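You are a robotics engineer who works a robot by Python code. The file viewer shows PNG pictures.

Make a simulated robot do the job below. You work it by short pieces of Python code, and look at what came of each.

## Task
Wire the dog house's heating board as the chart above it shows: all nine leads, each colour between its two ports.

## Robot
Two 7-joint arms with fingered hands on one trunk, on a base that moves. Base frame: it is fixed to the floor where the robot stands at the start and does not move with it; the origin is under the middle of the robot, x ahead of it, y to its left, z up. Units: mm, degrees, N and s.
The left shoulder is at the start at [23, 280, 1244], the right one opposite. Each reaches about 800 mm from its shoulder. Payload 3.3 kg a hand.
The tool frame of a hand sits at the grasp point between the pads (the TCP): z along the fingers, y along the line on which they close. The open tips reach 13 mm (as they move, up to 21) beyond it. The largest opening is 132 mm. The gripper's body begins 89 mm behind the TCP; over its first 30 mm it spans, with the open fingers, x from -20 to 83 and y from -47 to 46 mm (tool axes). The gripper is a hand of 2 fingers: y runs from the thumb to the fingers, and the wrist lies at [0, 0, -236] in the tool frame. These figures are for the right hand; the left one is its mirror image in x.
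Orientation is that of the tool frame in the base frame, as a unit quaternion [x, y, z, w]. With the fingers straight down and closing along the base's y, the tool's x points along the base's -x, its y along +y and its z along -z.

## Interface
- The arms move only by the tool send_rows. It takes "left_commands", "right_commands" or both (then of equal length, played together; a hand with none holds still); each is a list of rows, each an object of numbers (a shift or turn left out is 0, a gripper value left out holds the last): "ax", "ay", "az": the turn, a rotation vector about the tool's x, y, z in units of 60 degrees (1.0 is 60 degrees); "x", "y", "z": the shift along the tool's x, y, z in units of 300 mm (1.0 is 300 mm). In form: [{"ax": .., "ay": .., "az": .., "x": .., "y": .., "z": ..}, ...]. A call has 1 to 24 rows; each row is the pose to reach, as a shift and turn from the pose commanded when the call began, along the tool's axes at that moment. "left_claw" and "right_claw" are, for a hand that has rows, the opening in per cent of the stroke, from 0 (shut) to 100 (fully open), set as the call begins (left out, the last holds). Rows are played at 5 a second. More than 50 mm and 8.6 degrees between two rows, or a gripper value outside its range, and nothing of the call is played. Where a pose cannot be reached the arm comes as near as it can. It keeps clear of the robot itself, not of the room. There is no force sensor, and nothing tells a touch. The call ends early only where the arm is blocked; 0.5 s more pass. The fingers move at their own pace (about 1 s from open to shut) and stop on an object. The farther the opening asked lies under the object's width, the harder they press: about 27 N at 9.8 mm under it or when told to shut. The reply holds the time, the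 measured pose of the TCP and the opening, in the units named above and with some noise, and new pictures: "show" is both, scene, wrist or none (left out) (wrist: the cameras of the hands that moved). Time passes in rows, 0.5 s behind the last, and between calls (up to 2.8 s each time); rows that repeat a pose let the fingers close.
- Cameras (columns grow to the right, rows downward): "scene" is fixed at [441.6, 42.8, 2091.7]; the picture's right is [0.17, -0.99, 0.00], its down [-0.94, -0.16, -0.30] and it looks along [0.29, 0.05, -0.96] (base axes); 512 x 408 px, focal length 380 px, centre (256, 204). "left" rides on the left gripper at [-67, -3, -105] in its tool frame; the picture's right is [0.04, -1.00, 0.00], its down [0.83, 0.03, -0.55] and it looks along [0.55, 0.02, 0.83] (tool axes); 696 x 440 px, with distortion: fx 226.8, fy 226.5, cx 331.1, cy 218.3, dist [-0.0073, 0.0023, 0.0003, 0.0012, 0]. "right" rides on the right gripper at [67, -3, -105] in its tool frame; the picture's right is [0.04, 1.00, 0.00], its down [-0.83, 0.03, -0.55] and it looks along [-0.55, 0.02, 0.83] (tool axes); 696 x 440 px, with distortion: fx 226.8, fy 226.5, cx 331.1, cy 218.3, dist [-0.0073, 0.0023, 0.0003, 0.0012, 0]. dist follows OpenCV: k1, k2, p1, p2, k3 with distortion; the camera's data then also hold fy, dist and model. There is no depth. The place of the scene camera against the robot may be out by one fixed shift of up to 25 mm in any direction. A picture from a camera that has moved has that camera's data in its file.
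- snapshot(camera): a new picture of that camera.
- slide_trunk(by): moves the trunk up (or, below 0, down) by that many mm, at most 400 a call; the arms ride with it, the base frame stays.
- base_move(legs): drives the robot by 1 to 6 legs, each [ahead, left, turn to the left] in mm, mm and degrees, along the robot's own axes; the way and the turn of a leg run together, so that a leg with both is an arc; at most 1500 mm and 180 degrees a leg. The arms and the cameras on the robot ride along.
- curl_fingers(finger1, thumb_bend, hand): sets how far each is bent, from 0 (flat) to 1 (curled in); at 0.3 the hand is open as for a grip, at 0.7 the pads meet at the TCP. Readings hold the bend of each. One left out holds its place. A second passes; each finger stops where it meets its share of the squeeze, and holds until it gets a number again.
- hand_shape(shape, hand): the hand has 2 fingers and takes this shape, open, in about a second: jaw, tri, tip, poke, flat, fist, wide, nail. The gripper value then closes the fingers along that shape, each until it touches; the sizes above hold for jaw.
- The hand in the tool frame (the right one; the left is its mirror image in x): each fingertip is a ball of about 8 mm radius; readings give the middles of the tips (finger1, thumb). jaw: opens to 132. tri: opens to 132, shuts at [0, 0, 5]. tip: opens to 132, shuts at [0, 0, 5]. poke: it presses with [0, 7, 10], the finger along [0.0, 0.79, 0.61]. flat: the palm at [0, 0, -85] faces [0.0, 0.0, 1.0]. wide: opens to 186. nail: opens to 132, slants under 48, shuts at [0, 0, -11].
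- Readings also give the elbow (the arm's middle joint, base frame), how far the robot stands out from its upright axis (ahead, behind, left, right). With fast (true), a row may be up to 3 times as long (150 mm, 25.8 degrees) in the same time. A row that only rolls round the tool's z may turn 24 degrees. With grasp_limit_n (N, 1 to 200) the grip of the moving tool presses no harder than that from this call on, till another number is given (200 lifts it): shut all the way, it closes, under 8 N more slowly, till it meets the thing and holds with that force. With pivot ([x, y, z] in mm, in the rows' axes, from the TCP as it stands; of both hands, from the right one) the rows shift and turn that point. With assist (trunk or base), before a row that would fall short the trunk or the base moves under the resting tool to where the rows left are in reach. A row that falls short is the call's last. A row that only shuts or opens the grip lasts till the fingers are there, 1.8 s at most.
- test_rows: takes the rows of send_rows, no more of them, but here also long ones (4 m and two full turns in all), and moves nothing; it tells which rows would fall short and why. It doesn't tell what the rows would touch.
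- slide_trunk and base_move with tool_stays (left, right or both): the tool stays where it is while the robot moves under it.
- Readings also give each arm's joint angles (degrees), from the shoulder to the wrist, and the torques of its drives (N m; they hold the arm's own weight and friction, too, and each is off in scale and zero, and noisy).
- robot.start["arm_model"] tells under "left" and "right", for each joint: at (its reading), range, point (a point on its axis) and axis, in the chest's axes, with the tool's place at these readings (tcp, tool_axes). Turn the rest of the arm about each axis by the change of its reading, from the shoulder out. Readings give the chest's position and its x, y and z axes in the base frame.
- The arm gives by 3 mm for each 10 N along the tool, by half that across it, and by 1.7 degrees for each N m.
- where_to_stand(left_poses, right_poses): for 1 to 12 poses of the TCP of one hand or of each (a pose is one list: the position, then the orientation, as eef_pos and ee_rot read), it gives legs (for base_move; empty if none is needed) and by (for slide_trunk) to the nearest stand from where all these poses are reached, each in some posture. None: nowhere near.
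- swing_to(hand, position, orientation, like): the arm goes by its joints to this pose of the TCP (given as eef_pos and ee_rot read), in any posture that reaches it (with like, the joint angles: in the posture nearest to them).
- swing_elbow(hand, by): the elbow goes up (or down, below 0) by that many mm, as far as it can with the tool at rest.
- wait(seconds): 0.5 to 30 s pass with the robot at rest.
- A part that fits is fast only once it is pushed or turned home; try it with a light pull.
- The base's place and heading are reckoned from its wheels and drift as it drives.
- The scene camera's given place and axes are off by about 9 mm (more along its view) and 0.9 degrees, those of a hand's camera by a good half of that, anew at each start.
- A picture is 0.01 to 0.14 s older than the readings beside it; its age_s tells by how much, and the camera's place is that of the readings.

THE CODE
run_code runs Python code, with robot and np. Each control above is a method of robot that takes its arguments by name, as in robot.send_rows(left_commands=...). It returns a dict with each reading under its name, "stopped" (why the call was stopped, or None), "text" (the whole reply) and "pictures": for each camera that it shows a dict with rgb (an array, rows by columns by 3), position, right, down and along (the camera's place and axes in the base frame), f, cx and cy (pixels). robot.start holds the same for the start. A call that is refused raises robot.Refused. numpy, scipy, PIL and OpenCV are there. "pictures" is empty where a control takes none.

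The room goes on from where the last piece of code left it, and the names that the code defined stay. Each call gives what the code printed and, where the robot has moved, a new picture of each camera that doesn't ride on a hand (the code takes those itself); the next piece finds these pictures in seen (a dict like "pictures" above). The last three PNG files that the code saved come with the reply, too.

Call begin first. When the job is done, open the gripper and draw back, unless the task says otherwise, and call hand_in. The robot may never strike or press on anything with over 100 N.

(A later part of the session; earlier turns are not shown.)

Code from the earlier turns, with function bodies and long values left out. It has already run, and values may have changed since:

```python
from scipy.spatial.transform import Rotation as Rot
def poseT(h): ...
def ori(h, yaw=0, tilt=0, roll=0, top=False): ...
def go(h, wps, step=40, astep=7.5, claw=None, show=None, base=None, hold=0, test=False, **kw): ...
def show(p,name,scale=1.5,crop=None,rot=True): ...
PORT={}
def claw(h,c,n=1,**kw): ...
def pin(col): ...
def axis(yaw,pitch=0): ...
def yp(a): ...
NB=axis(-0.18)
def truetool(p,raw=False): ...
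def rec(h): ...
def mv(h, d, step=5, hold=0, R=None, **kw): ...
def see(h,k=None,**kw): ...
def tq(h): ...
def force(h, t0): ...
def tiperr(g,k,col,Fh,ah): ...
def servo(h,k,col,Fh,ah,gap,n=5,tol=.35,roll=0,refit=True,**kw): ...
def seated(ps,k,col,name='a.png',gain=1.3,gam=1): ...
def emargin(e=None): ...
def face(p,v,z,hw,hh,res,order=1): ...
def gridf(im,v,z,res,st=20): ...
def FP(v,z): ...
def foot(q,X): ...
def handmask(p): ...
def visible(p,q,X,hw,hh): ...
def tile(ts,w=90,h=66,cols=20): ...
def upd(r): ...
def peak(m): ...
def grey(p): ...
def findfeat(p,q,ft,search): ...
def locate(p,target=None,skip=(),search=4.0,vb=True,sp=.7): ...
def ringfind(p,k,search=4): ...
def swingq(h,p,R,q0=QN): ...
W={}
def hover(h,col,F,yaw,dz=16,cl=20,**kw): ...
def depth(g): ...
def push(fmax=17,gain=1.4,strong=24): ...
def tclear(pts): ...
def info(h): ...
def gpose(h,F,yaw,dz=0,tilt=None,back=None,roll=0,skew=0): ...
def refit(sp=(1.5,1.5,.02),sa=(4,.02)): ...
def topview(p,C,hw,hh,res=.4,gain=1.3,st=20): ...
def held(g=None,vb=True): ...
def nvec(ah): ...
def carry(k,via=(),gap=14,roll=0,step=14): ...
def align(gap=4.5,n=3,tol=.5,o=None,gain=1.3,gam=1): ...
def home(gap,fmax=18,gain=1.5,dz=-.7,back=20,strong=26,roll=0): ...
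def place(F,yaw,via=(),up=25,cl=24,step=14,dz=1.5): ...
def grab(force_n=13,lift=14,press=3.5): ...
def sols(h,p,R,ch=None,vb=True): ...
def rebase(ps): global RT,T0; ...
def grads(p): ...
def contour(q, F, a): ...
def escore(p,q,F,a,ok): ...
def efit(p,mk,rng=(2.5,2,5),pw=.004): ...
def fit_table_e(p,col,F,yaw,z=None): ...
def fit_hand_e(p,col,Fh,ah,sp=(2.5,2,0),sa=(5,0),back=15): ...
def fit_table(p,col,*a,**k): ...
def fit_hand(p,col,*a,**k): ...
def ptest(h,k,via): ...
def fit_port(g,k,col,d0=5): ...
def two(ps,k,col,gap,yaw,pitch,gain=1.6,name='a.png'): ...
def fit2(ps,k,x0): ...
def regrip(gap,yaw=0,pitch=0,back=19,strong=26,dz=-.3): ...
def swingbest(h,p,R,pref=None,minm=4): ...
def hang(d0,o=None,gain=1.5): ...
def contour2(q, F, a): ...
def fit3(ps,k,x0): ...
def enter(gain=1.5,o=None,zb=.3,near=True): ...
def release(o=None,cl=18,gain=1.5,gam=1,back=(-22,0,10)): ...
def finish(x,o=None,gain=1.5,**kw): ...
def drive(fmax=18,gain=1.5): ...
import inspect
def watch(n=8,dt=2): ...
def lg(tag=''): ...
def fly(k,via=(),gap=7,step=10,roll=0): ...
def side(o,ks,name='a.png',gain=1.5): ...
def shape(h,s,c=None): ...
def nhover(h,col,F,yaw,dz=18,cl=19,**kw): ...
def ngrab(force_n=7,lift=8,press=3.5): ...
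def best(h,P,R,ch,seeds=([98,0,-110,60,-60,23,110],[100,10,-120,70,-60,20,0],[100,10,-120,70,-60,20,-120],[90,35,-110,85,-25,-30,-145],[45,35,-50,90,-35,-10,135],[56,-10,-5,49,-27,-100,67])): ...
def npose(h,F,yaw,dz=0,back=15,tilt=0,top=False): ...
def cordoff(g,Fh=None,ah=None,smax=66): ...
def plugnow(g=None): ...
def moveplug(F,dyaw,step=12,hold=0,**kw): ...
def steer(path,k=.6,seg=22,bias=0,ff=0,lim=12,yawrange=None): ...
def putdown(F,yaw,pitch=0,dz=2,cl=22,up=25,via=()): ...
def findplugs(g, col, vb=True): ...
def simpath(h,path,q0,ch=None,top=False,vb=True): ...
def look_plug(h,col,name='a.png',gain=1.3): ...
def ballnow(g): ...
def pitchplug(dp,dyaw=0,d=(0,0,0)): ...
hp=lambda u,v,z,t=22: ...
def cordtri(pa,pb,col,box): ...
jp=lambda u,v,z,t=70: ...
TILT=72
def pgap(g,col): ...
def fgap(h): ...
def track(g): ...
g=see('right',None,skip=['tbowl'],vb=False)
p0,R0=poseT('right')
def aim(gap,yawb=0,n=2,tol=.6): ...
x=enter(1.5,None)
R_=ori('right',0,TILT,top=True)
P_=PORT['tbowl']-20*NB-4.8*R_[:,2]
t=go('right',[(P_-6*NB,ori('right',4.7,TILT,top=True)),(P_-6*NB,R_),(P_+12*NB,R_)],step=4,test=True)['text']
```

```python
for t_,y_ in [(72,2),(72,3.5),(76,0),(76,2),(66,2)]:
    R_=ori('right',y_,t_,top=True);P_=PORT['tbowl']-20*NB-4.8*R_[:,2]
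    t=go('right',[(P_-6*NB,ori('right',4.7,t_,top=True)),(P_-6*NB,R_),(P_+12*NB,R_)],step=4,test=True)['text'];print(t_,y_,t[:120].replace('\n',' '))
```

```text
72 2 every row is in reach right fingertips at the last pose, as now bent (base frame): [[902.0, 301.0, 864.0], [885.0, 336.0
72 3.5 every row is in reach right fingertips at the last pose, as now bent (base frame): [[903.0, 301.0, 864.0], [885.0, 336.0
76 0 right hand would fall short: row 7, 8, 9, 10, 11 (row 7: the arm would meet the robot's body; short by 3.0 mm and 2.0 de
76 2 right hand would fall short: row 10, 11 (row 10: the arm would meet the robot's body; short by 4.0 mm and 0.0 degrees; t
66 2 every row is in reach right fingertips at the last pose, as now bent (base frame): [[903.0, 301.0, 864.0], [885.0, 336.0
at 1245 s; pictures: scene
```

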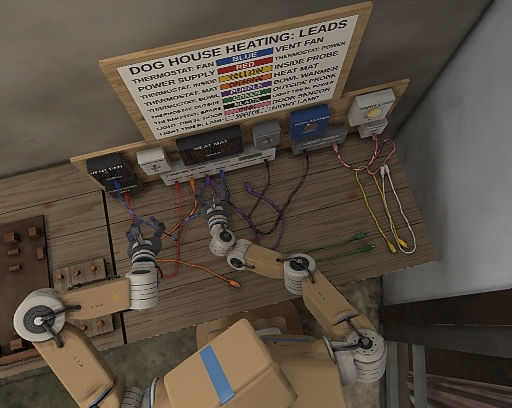

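```python
SRC={'regrip':inspect.getsource(regrip)}
exec(SRC['regrip'].replace("dz=-.3):","dz=-.3,skew=0,tilt=None):").replace("R=ori(h,yaw,TILT+pitch,0,top=True)","R=ori(h,yaw+skew,(tilt or TILT)+pitch,0,top=True)"))
ok=finish(x,None,1.5,back=20,skew=3,tilt=68);print(ok);info('right')
```

```text
regrip off [-0.49 -0.42  0.47] 20
closed [-2.56  0.03  0.49] 8.0
levelled (array([ 3.45, -0.28,  0.32]), array([-0.23, -0.06])) [ 2.87  0.84 -0.19]
 f [5.51 1.7  0.52] hand [-5.09  0.52  0.18] plug gap 6.1 slip -1.0
 f [7.57 1.72 0.34] hand [-1.68  0.48  0.47] plug gap 3.2 slip -1.5
 f [ 8.31  0.5  -0.02] hand [0.35 0.4  0.08] plug gap 1.2 slip -1.6
 f [13.45  2.66 -1.37] hand [ 0.79  0.91 -0.06] plug gap 0.9 slip -1.7
 f [19.04  2.41 -2.32] hand [1.33 0.96 0.3 ] plug gap 1.0 slip -2.3
unloaded 7.1 [ 8.21 -0.09  0.46]
hang gap,yaw,pitch [ 0.49  0.39 -1.34  0.05 -0.01] -2.14
True
right p [434. 181. 877.] z [ 0.93  0.05 -0.37] w 23.8 q [ 55  -6 -78  56  25 -52 144] elb [  39.  -34. 1000.] table 87 wall 496
at 1255 s; pictures: scene, a.png, b.png
```

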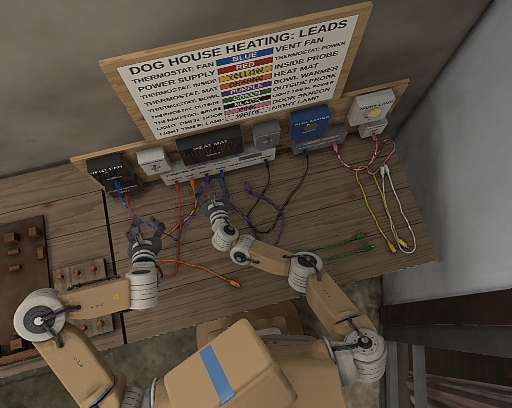

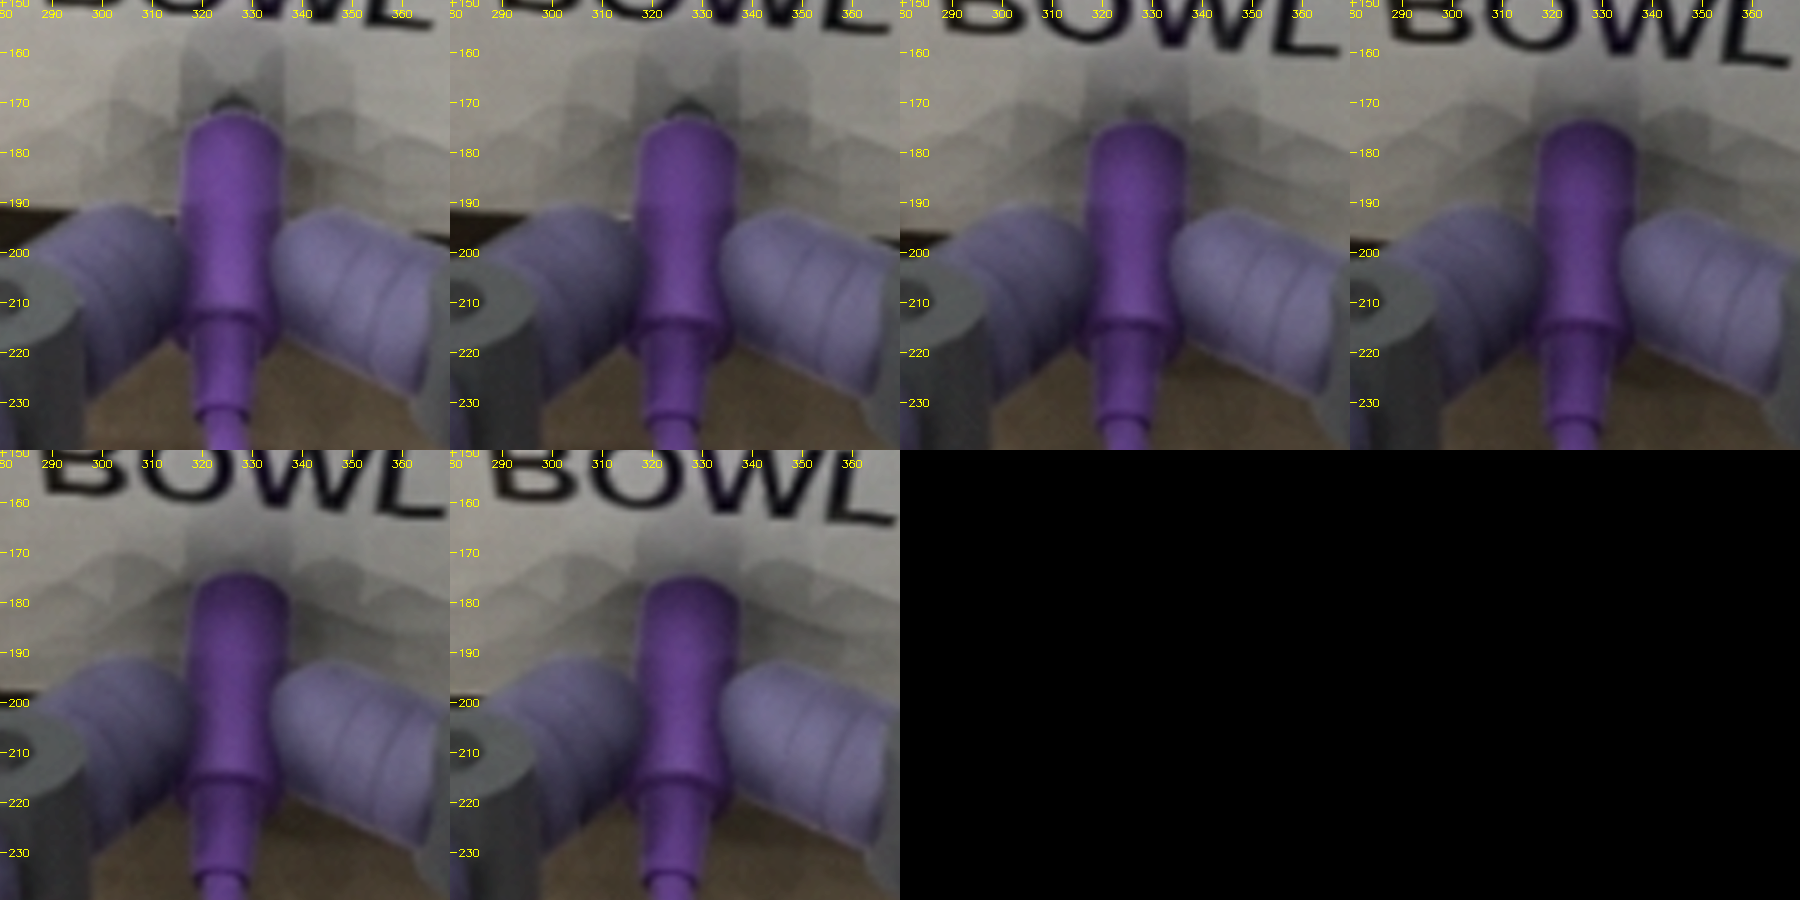

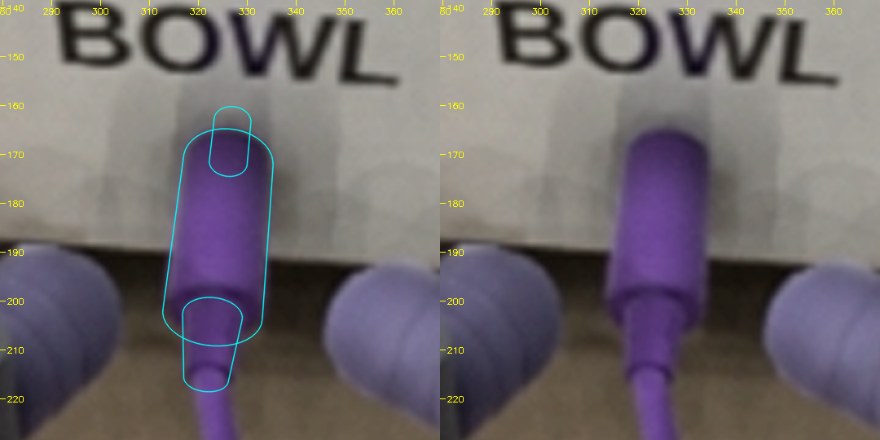

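```python
mv('right',[-30,-5,60],step=15)
go('right',(np.array([350,30,960]),ori('right',10,62,top=True)),step=25,claw=60,hold=3);info('right')
g=see('right',vb=False);show(g,'a.png',2,rot=False);r_=findplugs(g,'purple')
```

```text
right p [352.  30. 960.] z [ 0.87  0.15 -0.47] w 77.8 q [ 30  12 -25 113 -17 -72 127] elb [ -36. -141.  925.] table 49 wall 359
purple [418.5  54.2 826.1] 10.3 res 0.14 160
at 1259 s; pictures: scene, a.png
```

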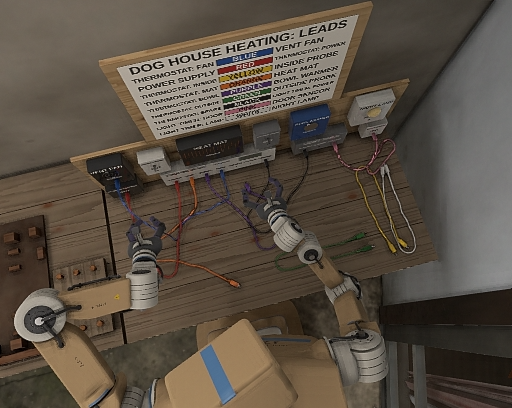

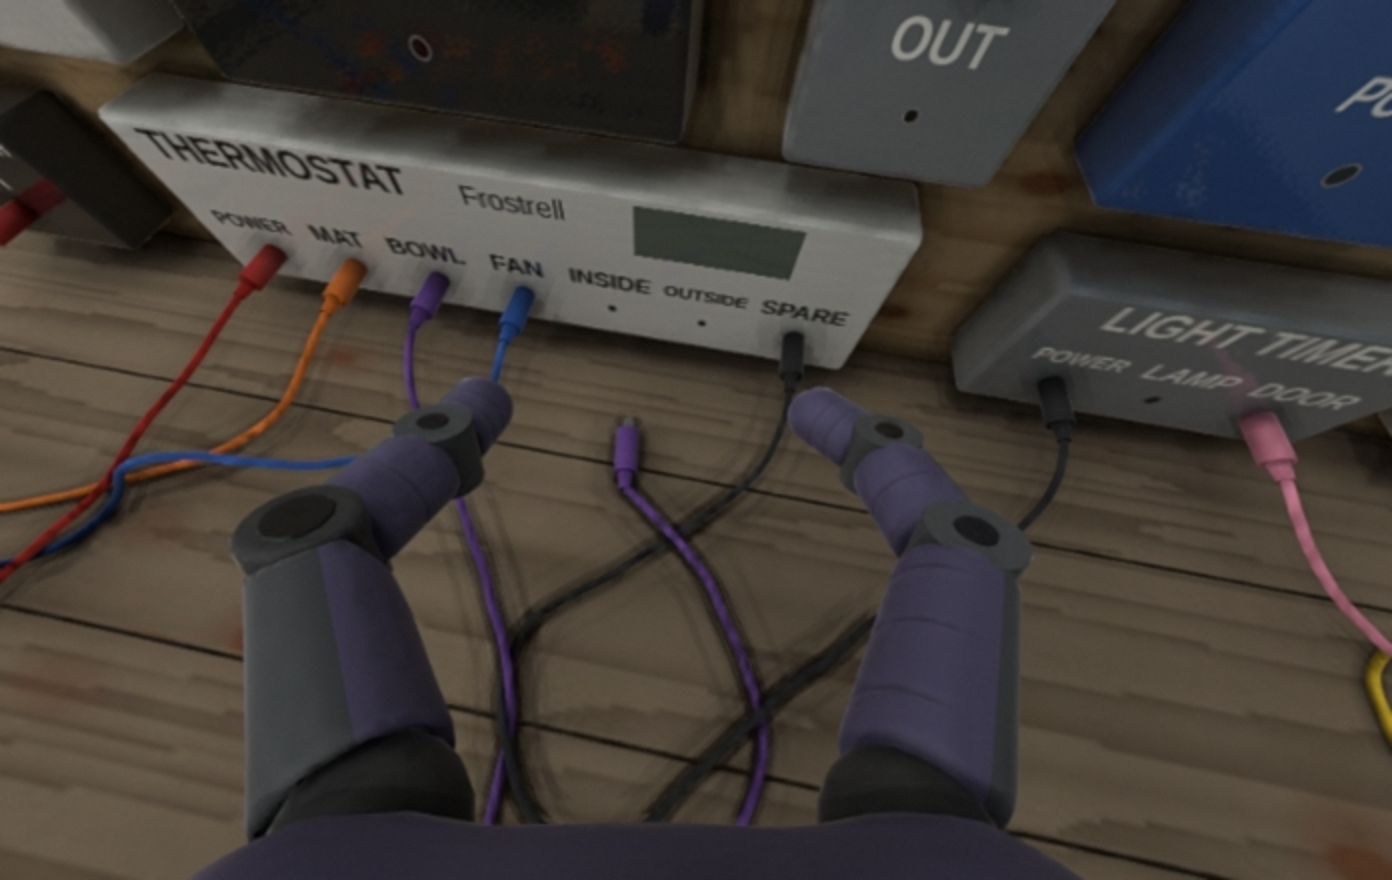

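```python
F,yaw=r_[0]
go('right',gpose('right',F,yaw,45,back=18),step=20,claw=19,hold=2)
hover('right','purple',F,yaw,cl=19,back=18)
via=[(np.array([390,20,880]),ori('right',10,TILT,top=True)),(np.array([385,-100,940]),ori('right',-8,TILT,top=True)),(np.array([410,-185,980]),ori('right',-12,TILT,top=True))]
assert ptest('right','bowl',via)
grab(force_n=10,lift=8,press=5);g0=pgap(W['g'],'purple');print(g0,cordoff(W['g']))
steer([(405,25,55),(395,-80,100),(400,-170,140)],lim=6,k=.4,seg=25,yawrange=(-20,15))
print(pgap(W['g'],'purple'));show(W['g'],'b.png',1.5,rot=False)
```

```text
right p [397.  52. 846.] z [ 0.94  0.17 -0.3 ] w 25.0 q [ 31  16 -53  84  21 -34 122] elb [ -42. -150.  928.] table 38 wall 348
plug [418.81  54.04 826.1 ] 9.9 res 0.12 n 17
every row is in reach
plug [418.95  54.04 826.1 ] 9.8 res 0.10 n 14
touch 4 [ 3.38  1.11 -7.6 ] ball height 8.2 n 12 roll -0.1
held [ 3.43 -1.62 22.8 ] [ 0.3  -0.02  0.95] w 5.4 ball 8.55 res 0.12 [ 1.37 -2.41 -7.06]
  held t=1268 w=5.0 [-0.24  0.64 -1.06] [[0.5, 10.8, 5.9], [-0.5, -13.2, 5.2]]
16.79144287109375 -48.32026224063782
[412.  46. 847.] yaw 15 cord -44 w 6.2 [0.  0.3 0.1]
[412.  34. 865.] yaw 15 cord -38 w 6.2 [ 0.2  0.  -0.1]
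[404.  25. 881.] yaw 15 cord -37 w 6.2 [0.2 0.  0.1]
[403.   4. 889.] yaw 15 cord -32 w 6.2 [ 0.1  0.  -0.1]
[400. -16. 899.] yaw 15 cord -24 w 6.2 [-0.1  0.1 -0.4]
[402. -38. 907.] yaw 15 cord -11 w 6.2 [ 0.2 -0.2  0.3]
[397. -61. 916.] yaw 15 cord 4 w 6.2 [-0.3  0.1  0.1]
[395. -82. 927.] yaw 13 cord 17 w 6.3 [0.2 0.2 0.7]
[ 396. -101.  936.] yaw 8 cord 27 w 6.3 [ 0.3 -0.3 -1.3]
[ 397. -124.  945.] yaw 1 cord 33 w 6.3 [-0.2  0.1  0.3]
[ 397. -146.  957.] yaw -5 cord 32 w 6.3 [-0.4  0.1  0.3]
[ 400. -172.  967.] yaw -11 cord 28 w 6.3 [-0.1 -0.1 -0.1]
right p [ 377. -168.  971.] z [ 0.93 -0.21 -0.31] w 6.3 q [ 33  40 -40 110  20 -62 131] elb [ -60. -264.  977.] table 103 wall 227
17.245555877685547
at 1279 s; pictures: scene, a.png, b.png
```

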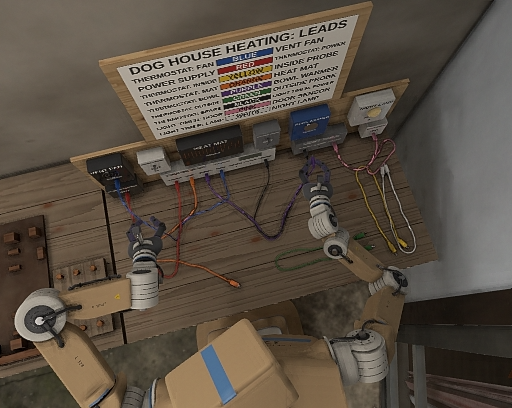

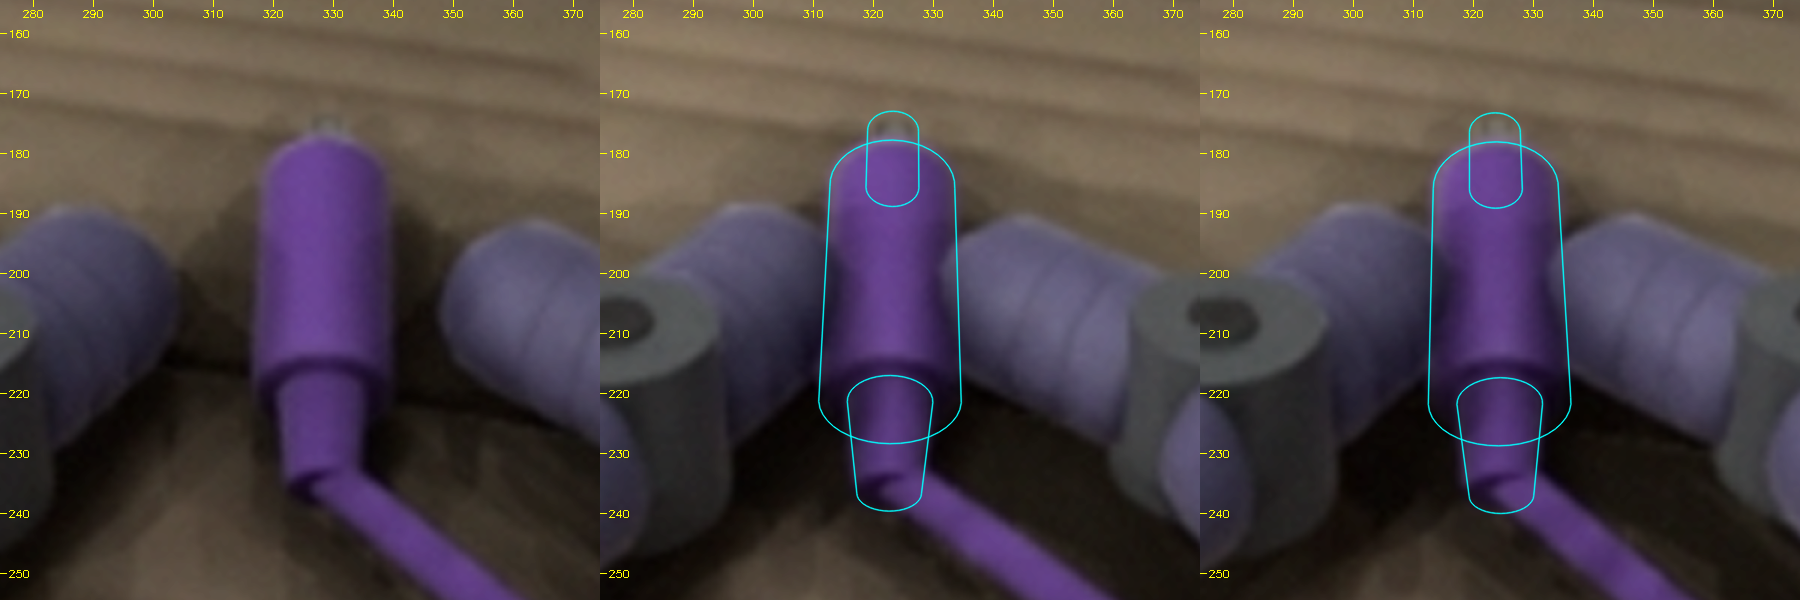

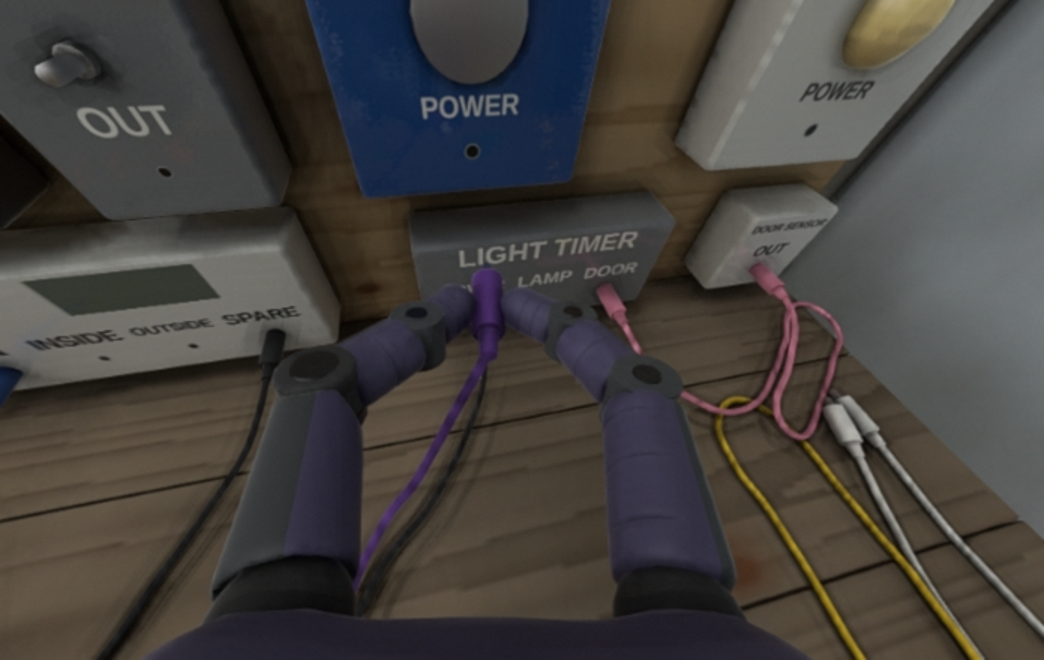

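```python
W['g']=see('right',vb=False);track(W['g'])
fly('bowl',step=8);print(cordoff(W['g']))
aim(6,0);print(pgap(W['g'],'purple'),cordoff(W['g']))
x=enter(1.5,None);print(x)
```

```text
right p [ 436. -178.  985.] z [ 0.95 -0.05 -0.31] w 4.9 q [ 38  37 -24  94 -16 -45 143] elb [ -33. -256.  985.] table 112 wall 245
 arrived [ 0.16  0.27 -0.31] gap px 16.9
33.06715910056329
 aim [-6.28 -0.36 -3.47] [-0.09 -0.3 ] 17
 aim [-7.19  0.5   0.37] [-0.19  0.14] 18
 aim [-5.46  0.44  0.16] [-0.15  0.14] 17
17.08643341064453 32.375640044051856
 near [-0.99  0.4  -0.19]
 f [ 3.84  0.2  -0.7 ] hand [1.14 0.51 0.09] plug [0.69 0.18 0.37] slip -0.5 yaw 0.6 lost 1.3
 f [ 4.65 -0.1  -0.52] hand [ 2.53 -0.05  0.45] plug [1.68 0.21 0.72] slip -0.9 yaw -0.6 lost 2.5
 f [ 8.58 -0.14 -0.95] hand [4.33 0.1  0.71] plug [2.66 0.94 0.99] slip -1.7 yaw -1.0 lost 3.8
 f [10.99 -0.02 -1.68] hand [6.05 0.09 0.65] plug [4.05 0.8  0.92] slip -2.0 yaw -0.8 lost 4.6
hang gap,yaw,pitch [ 3.75 -1.13  3.53  0.11  0.03] -2.06
[ 3.75 -1.13  3.53  0.11  0.03]
at 1288 s; pictures: scene, c.png, b.png
```

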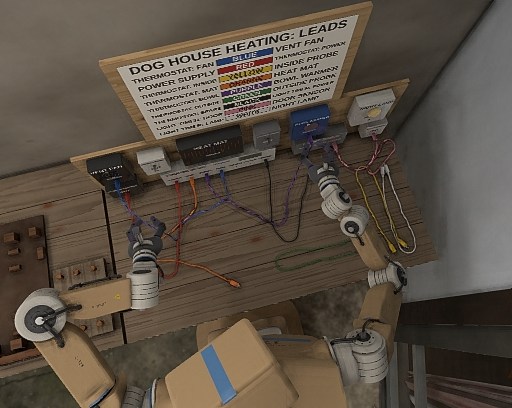

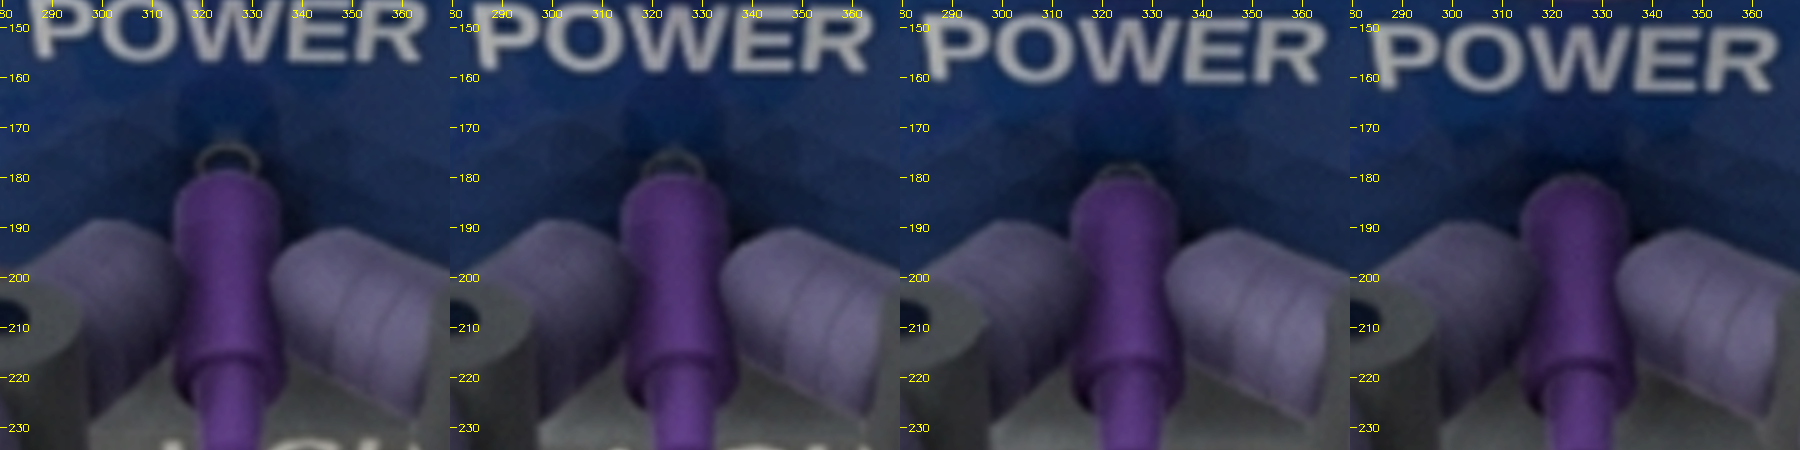

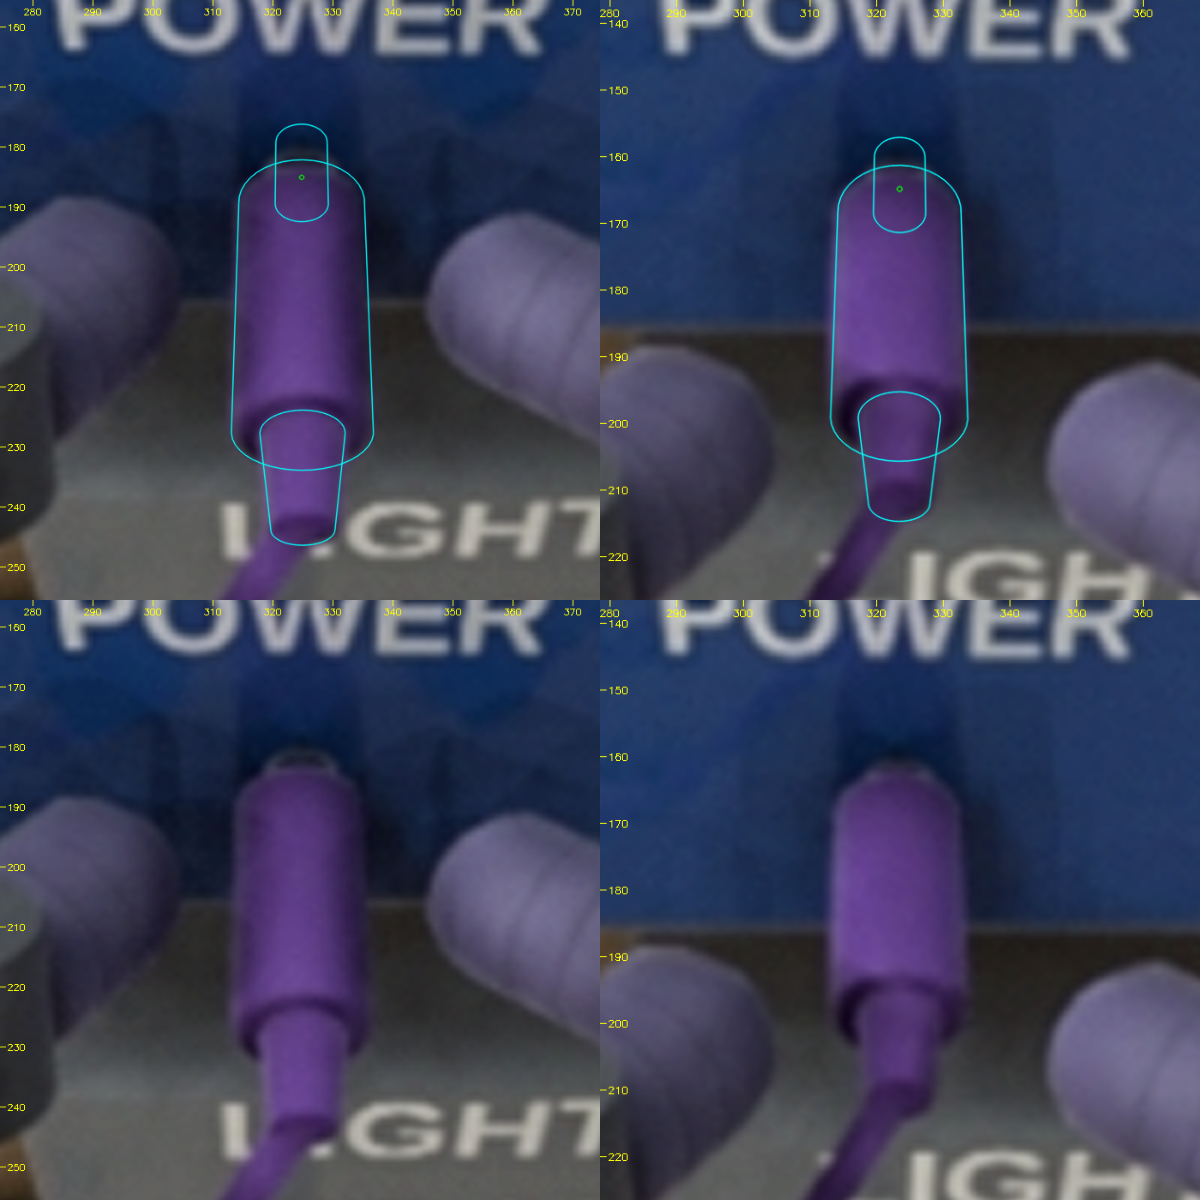

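```python
x[0]=5.0;x[2]=2
ok=finish(x,None,1.5,back=20,tilt=66);print(ok);info('right')
```

```text
regrip off [-0.07  0.34  0.05] 10
closed [-1.57 -0.16  0.26] 7.8
 f [ 8.89 -0.27 -0.9 ] hand [-3.72 -0.18 -0.06] plug gap 4.9 slip -1.1
 f [9.29 0.39 0.32] hand [ 0.63  0.26 -0.53] plug gap 1.1 slip -1.7
 f [11.77  0.14 -0.06] hand [ 2.17  0.28 -0.28] plug gap -0.1 slip -2.0
 f [15.74 -0.57  0.49] hand [ 2.34  0.27 -0.44] plug gap -0.1 slip -2.2
 f [16.84 -0.53  3.08] hand [ 2.97  0.49 -0.53] plug gap -0.4 slip -2.6
 f [22.94 -1.12  3.23] hand [ 3.84  0.57 -0.79] plug gap -0.7 slip -3.1
unloaded 8.2 [10.23 -1.38  2.63]
hang gap,yaw,pitch [-0.33  0.03  0.53  0.18 -0.  ] -1.95
True
right p [ 437. -178.  997.] z [ 0.91 -0.02 -0.41] w 23.0 q [ 44  35 -19  92 -35 -49 152] elb [ -15. -253. 1004.] table 130 wall 256
at 1298 s; pictures: scene, a.png, b.png
```

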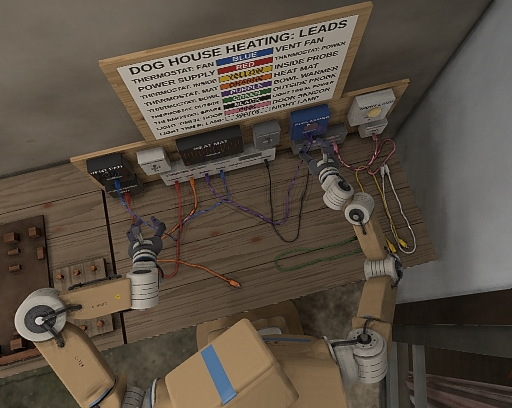

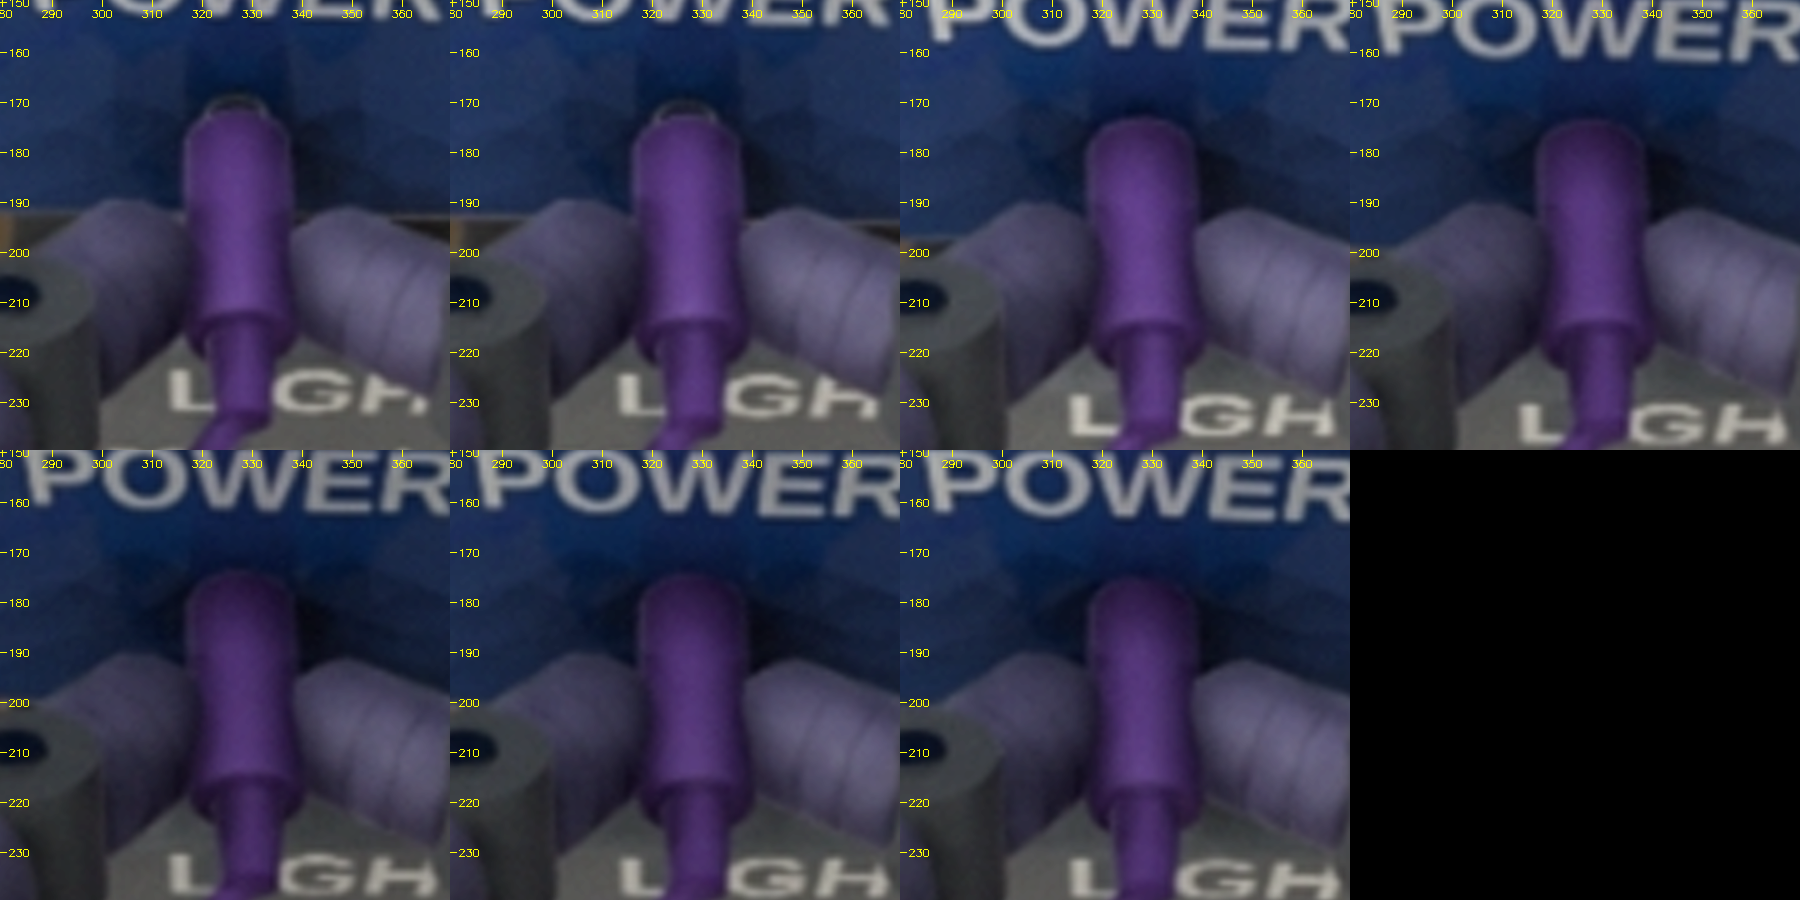

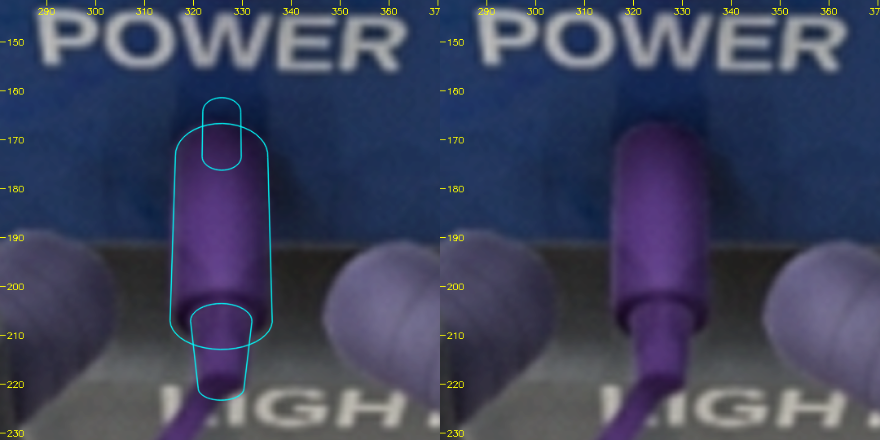

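```python
mv('right',[-45,0,45],step=15)
swingq('right',np.array([220,-170,1010.]),ori('right',0,28,top=True),[136,47,-117,124,-70,-1,-107]);claw('right',100,3);info('right')
AR=rec('right');show(AR,'a.png',2,rot=False);findplugs(AR,'green');findplugs(AR,'yellow');
```

```text
plan [ 136.   56. -120.  121.  -71.   -0. -119.] 0.0 [ -57. -320. 1285.] 13
right p [ 218. -169. 1010.] z [ 0.47  0.   -0.88] w 23.0 q [ 134   57 -115  121  -74    0 -120] elb [ -59. -319. 1276.] table 344 wall 172
right p [ 219. -169. 1011.] z [ 0.47  0.   -0.88] w 131.3 q [ 134   57 -115  121  -74    0 -119] elb [ -58. -324. 1280.] table 344 wall 168
green [  84.  -300.2  826.1] -87.2 res 0.08 140
green [ 131.5 -289.8  826.1] -83.1 res 0.09 125
at 1306 s; pictures: scene, a.png
```

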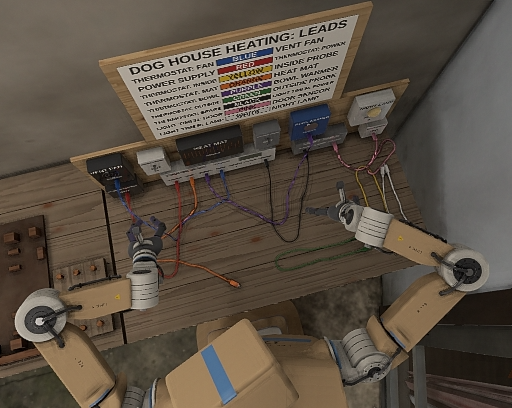

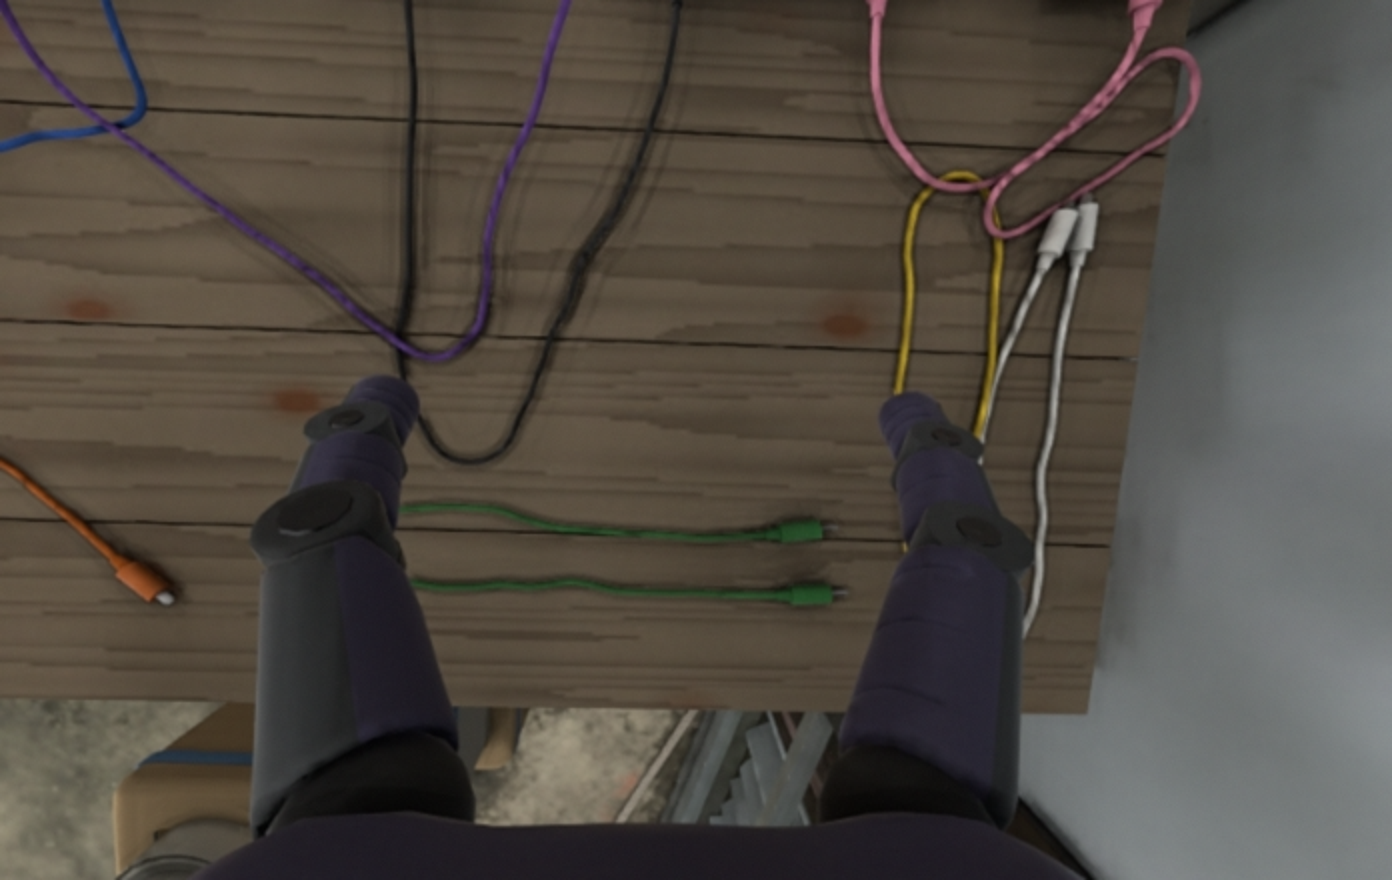

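```python
F,yaw=np.array([131.5,-289.8,826.1]),-83.1
simpath('right',[(131,-290,0,-83),(215,-170,110,-50),(250,-70,130,-25),(290,10,110,-5),(340,25,60,0)],[115,45,-125,100,-70,15,100])
shape('right','nail',19)
swingq('right',*npose('right',F,yaw,80),[115,45,-125,100,-70,15,120])
nhover('right','green',F,yaw)
```

```text
(131, -290, 0, -83) [ 108.   63. -124.   99.  -70.    4.  116.] err 0.0 margin 14 elb [ -48. -343. 1192.] wall 153
(215, -170, 110, -50) [ 122.   37. -126.   93.  -72.   23.  100.] err 0.1 margin 12 elb [  25. -254. 1274.] wall 270
(250, -70, 130, -25) [ 122.   19. -126.   84.  -68.   31.   85.] err 0.1 margin 16 elb [  58. -172. 1294.] wall 365
(290, 10, 110, -5) [ 116.    1. -131.   64.  -64.   39.   66.] err 0.1 margin 16 elb [  82.  -85. 1269.] wall 462
(340, 25, 60, 0) [ 102.  -13. -147.   32.  -58.   54.   54.] err 3.4 margin 0 elb [  91.  -20. 1192.] wall 530
plan [ 127.   61. -132.  102.  -77.   13.  118.] 0.1 [ -60. -340. 1241.] 7
right p [ 130. -274.  898.] z [ 0.    0.01 -1.  ] w 25.8 q [ 130   62 -136  103  -75   14  118] elb [ -66. -337. 1248.] table 268 wall 151
right p [ 128. -276.  835.] z [-0. -0. -1.] w 25.8 q [ 114   63 -129  101  -70    6  117] elb [ -53. -340. 1209.] table 204 wall 153
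plug [ 132.3  -291.28  826.1 ] -82.3 res 0.11 n 0
at 1315 s; pictures: scene, a.png
```

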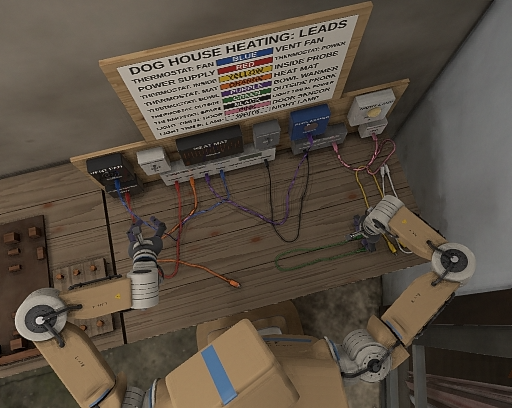

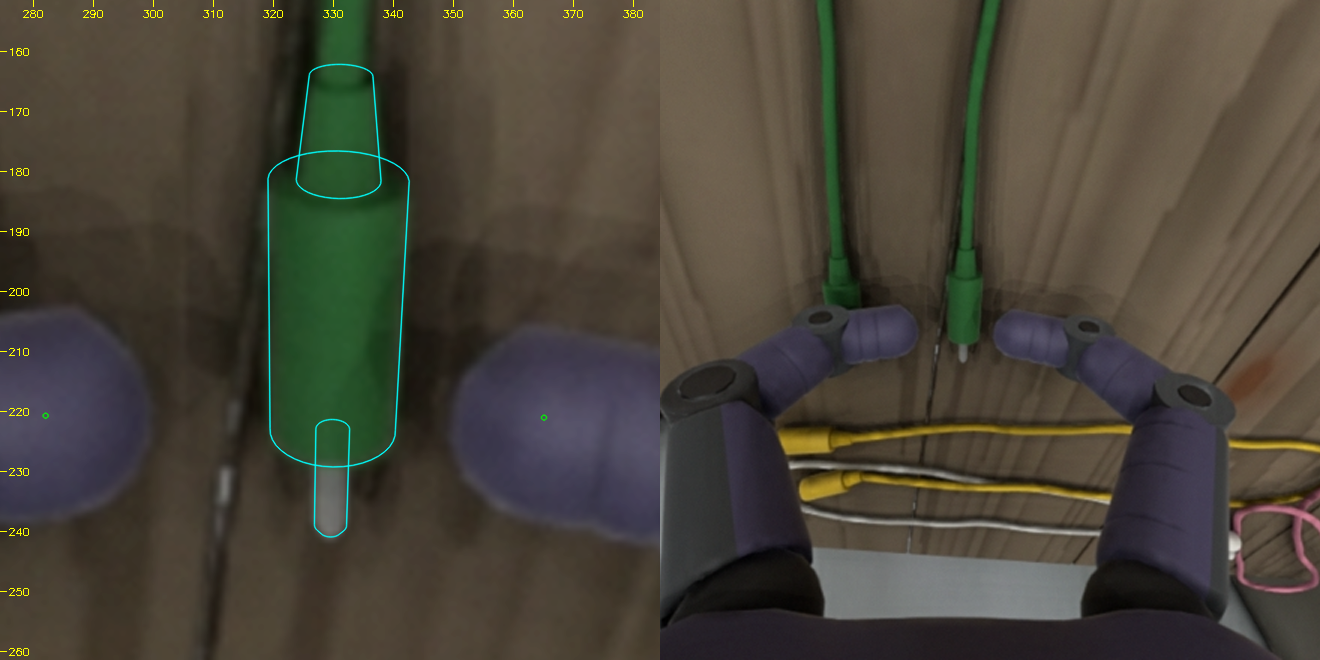

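```python
SRC['ngrab']=inspect.getsource(ngrab)
exec(SRC['ngrab'].replace("    i0=zoom(","    assert (tp-11.2*tR[:,2])[2]-ZT<11,'stopped high'\n    i0=zoom(").replace("range(7)","range(9)"))
claw('right',13,3)
go('right',npose('right',W['F'],W['yaw'],12),base=truetool(W['g']),step=7,hold=1);look_plug('right','green',None)
ngrab(7,12,press=4.5);print(cordoff(W['g']));show(W['g'],'b.png',1.5,rot=False)
```

```text
plug [ 133.23 -291.13  826.1 ] -82.2 res 0.12 n 0
touch 6 [ 0.34 -0.18 -6.31] ball height 8.2 n 0
held [-14.61  -0.51 -10.18] [-1.   -0.01  0.  ] w 11.3 ball 7.46 res 0.12 [-0.34 -0.2  -4.35]
  held t=1324 w=10.2 [-0.51 -0.26 -0.13] [[0.0, 12.0, -11.7], [-0.4, -13.0, -11.1]]
3.125727754690997
at 1324 s; pictures: scene, a.png, b.png
```

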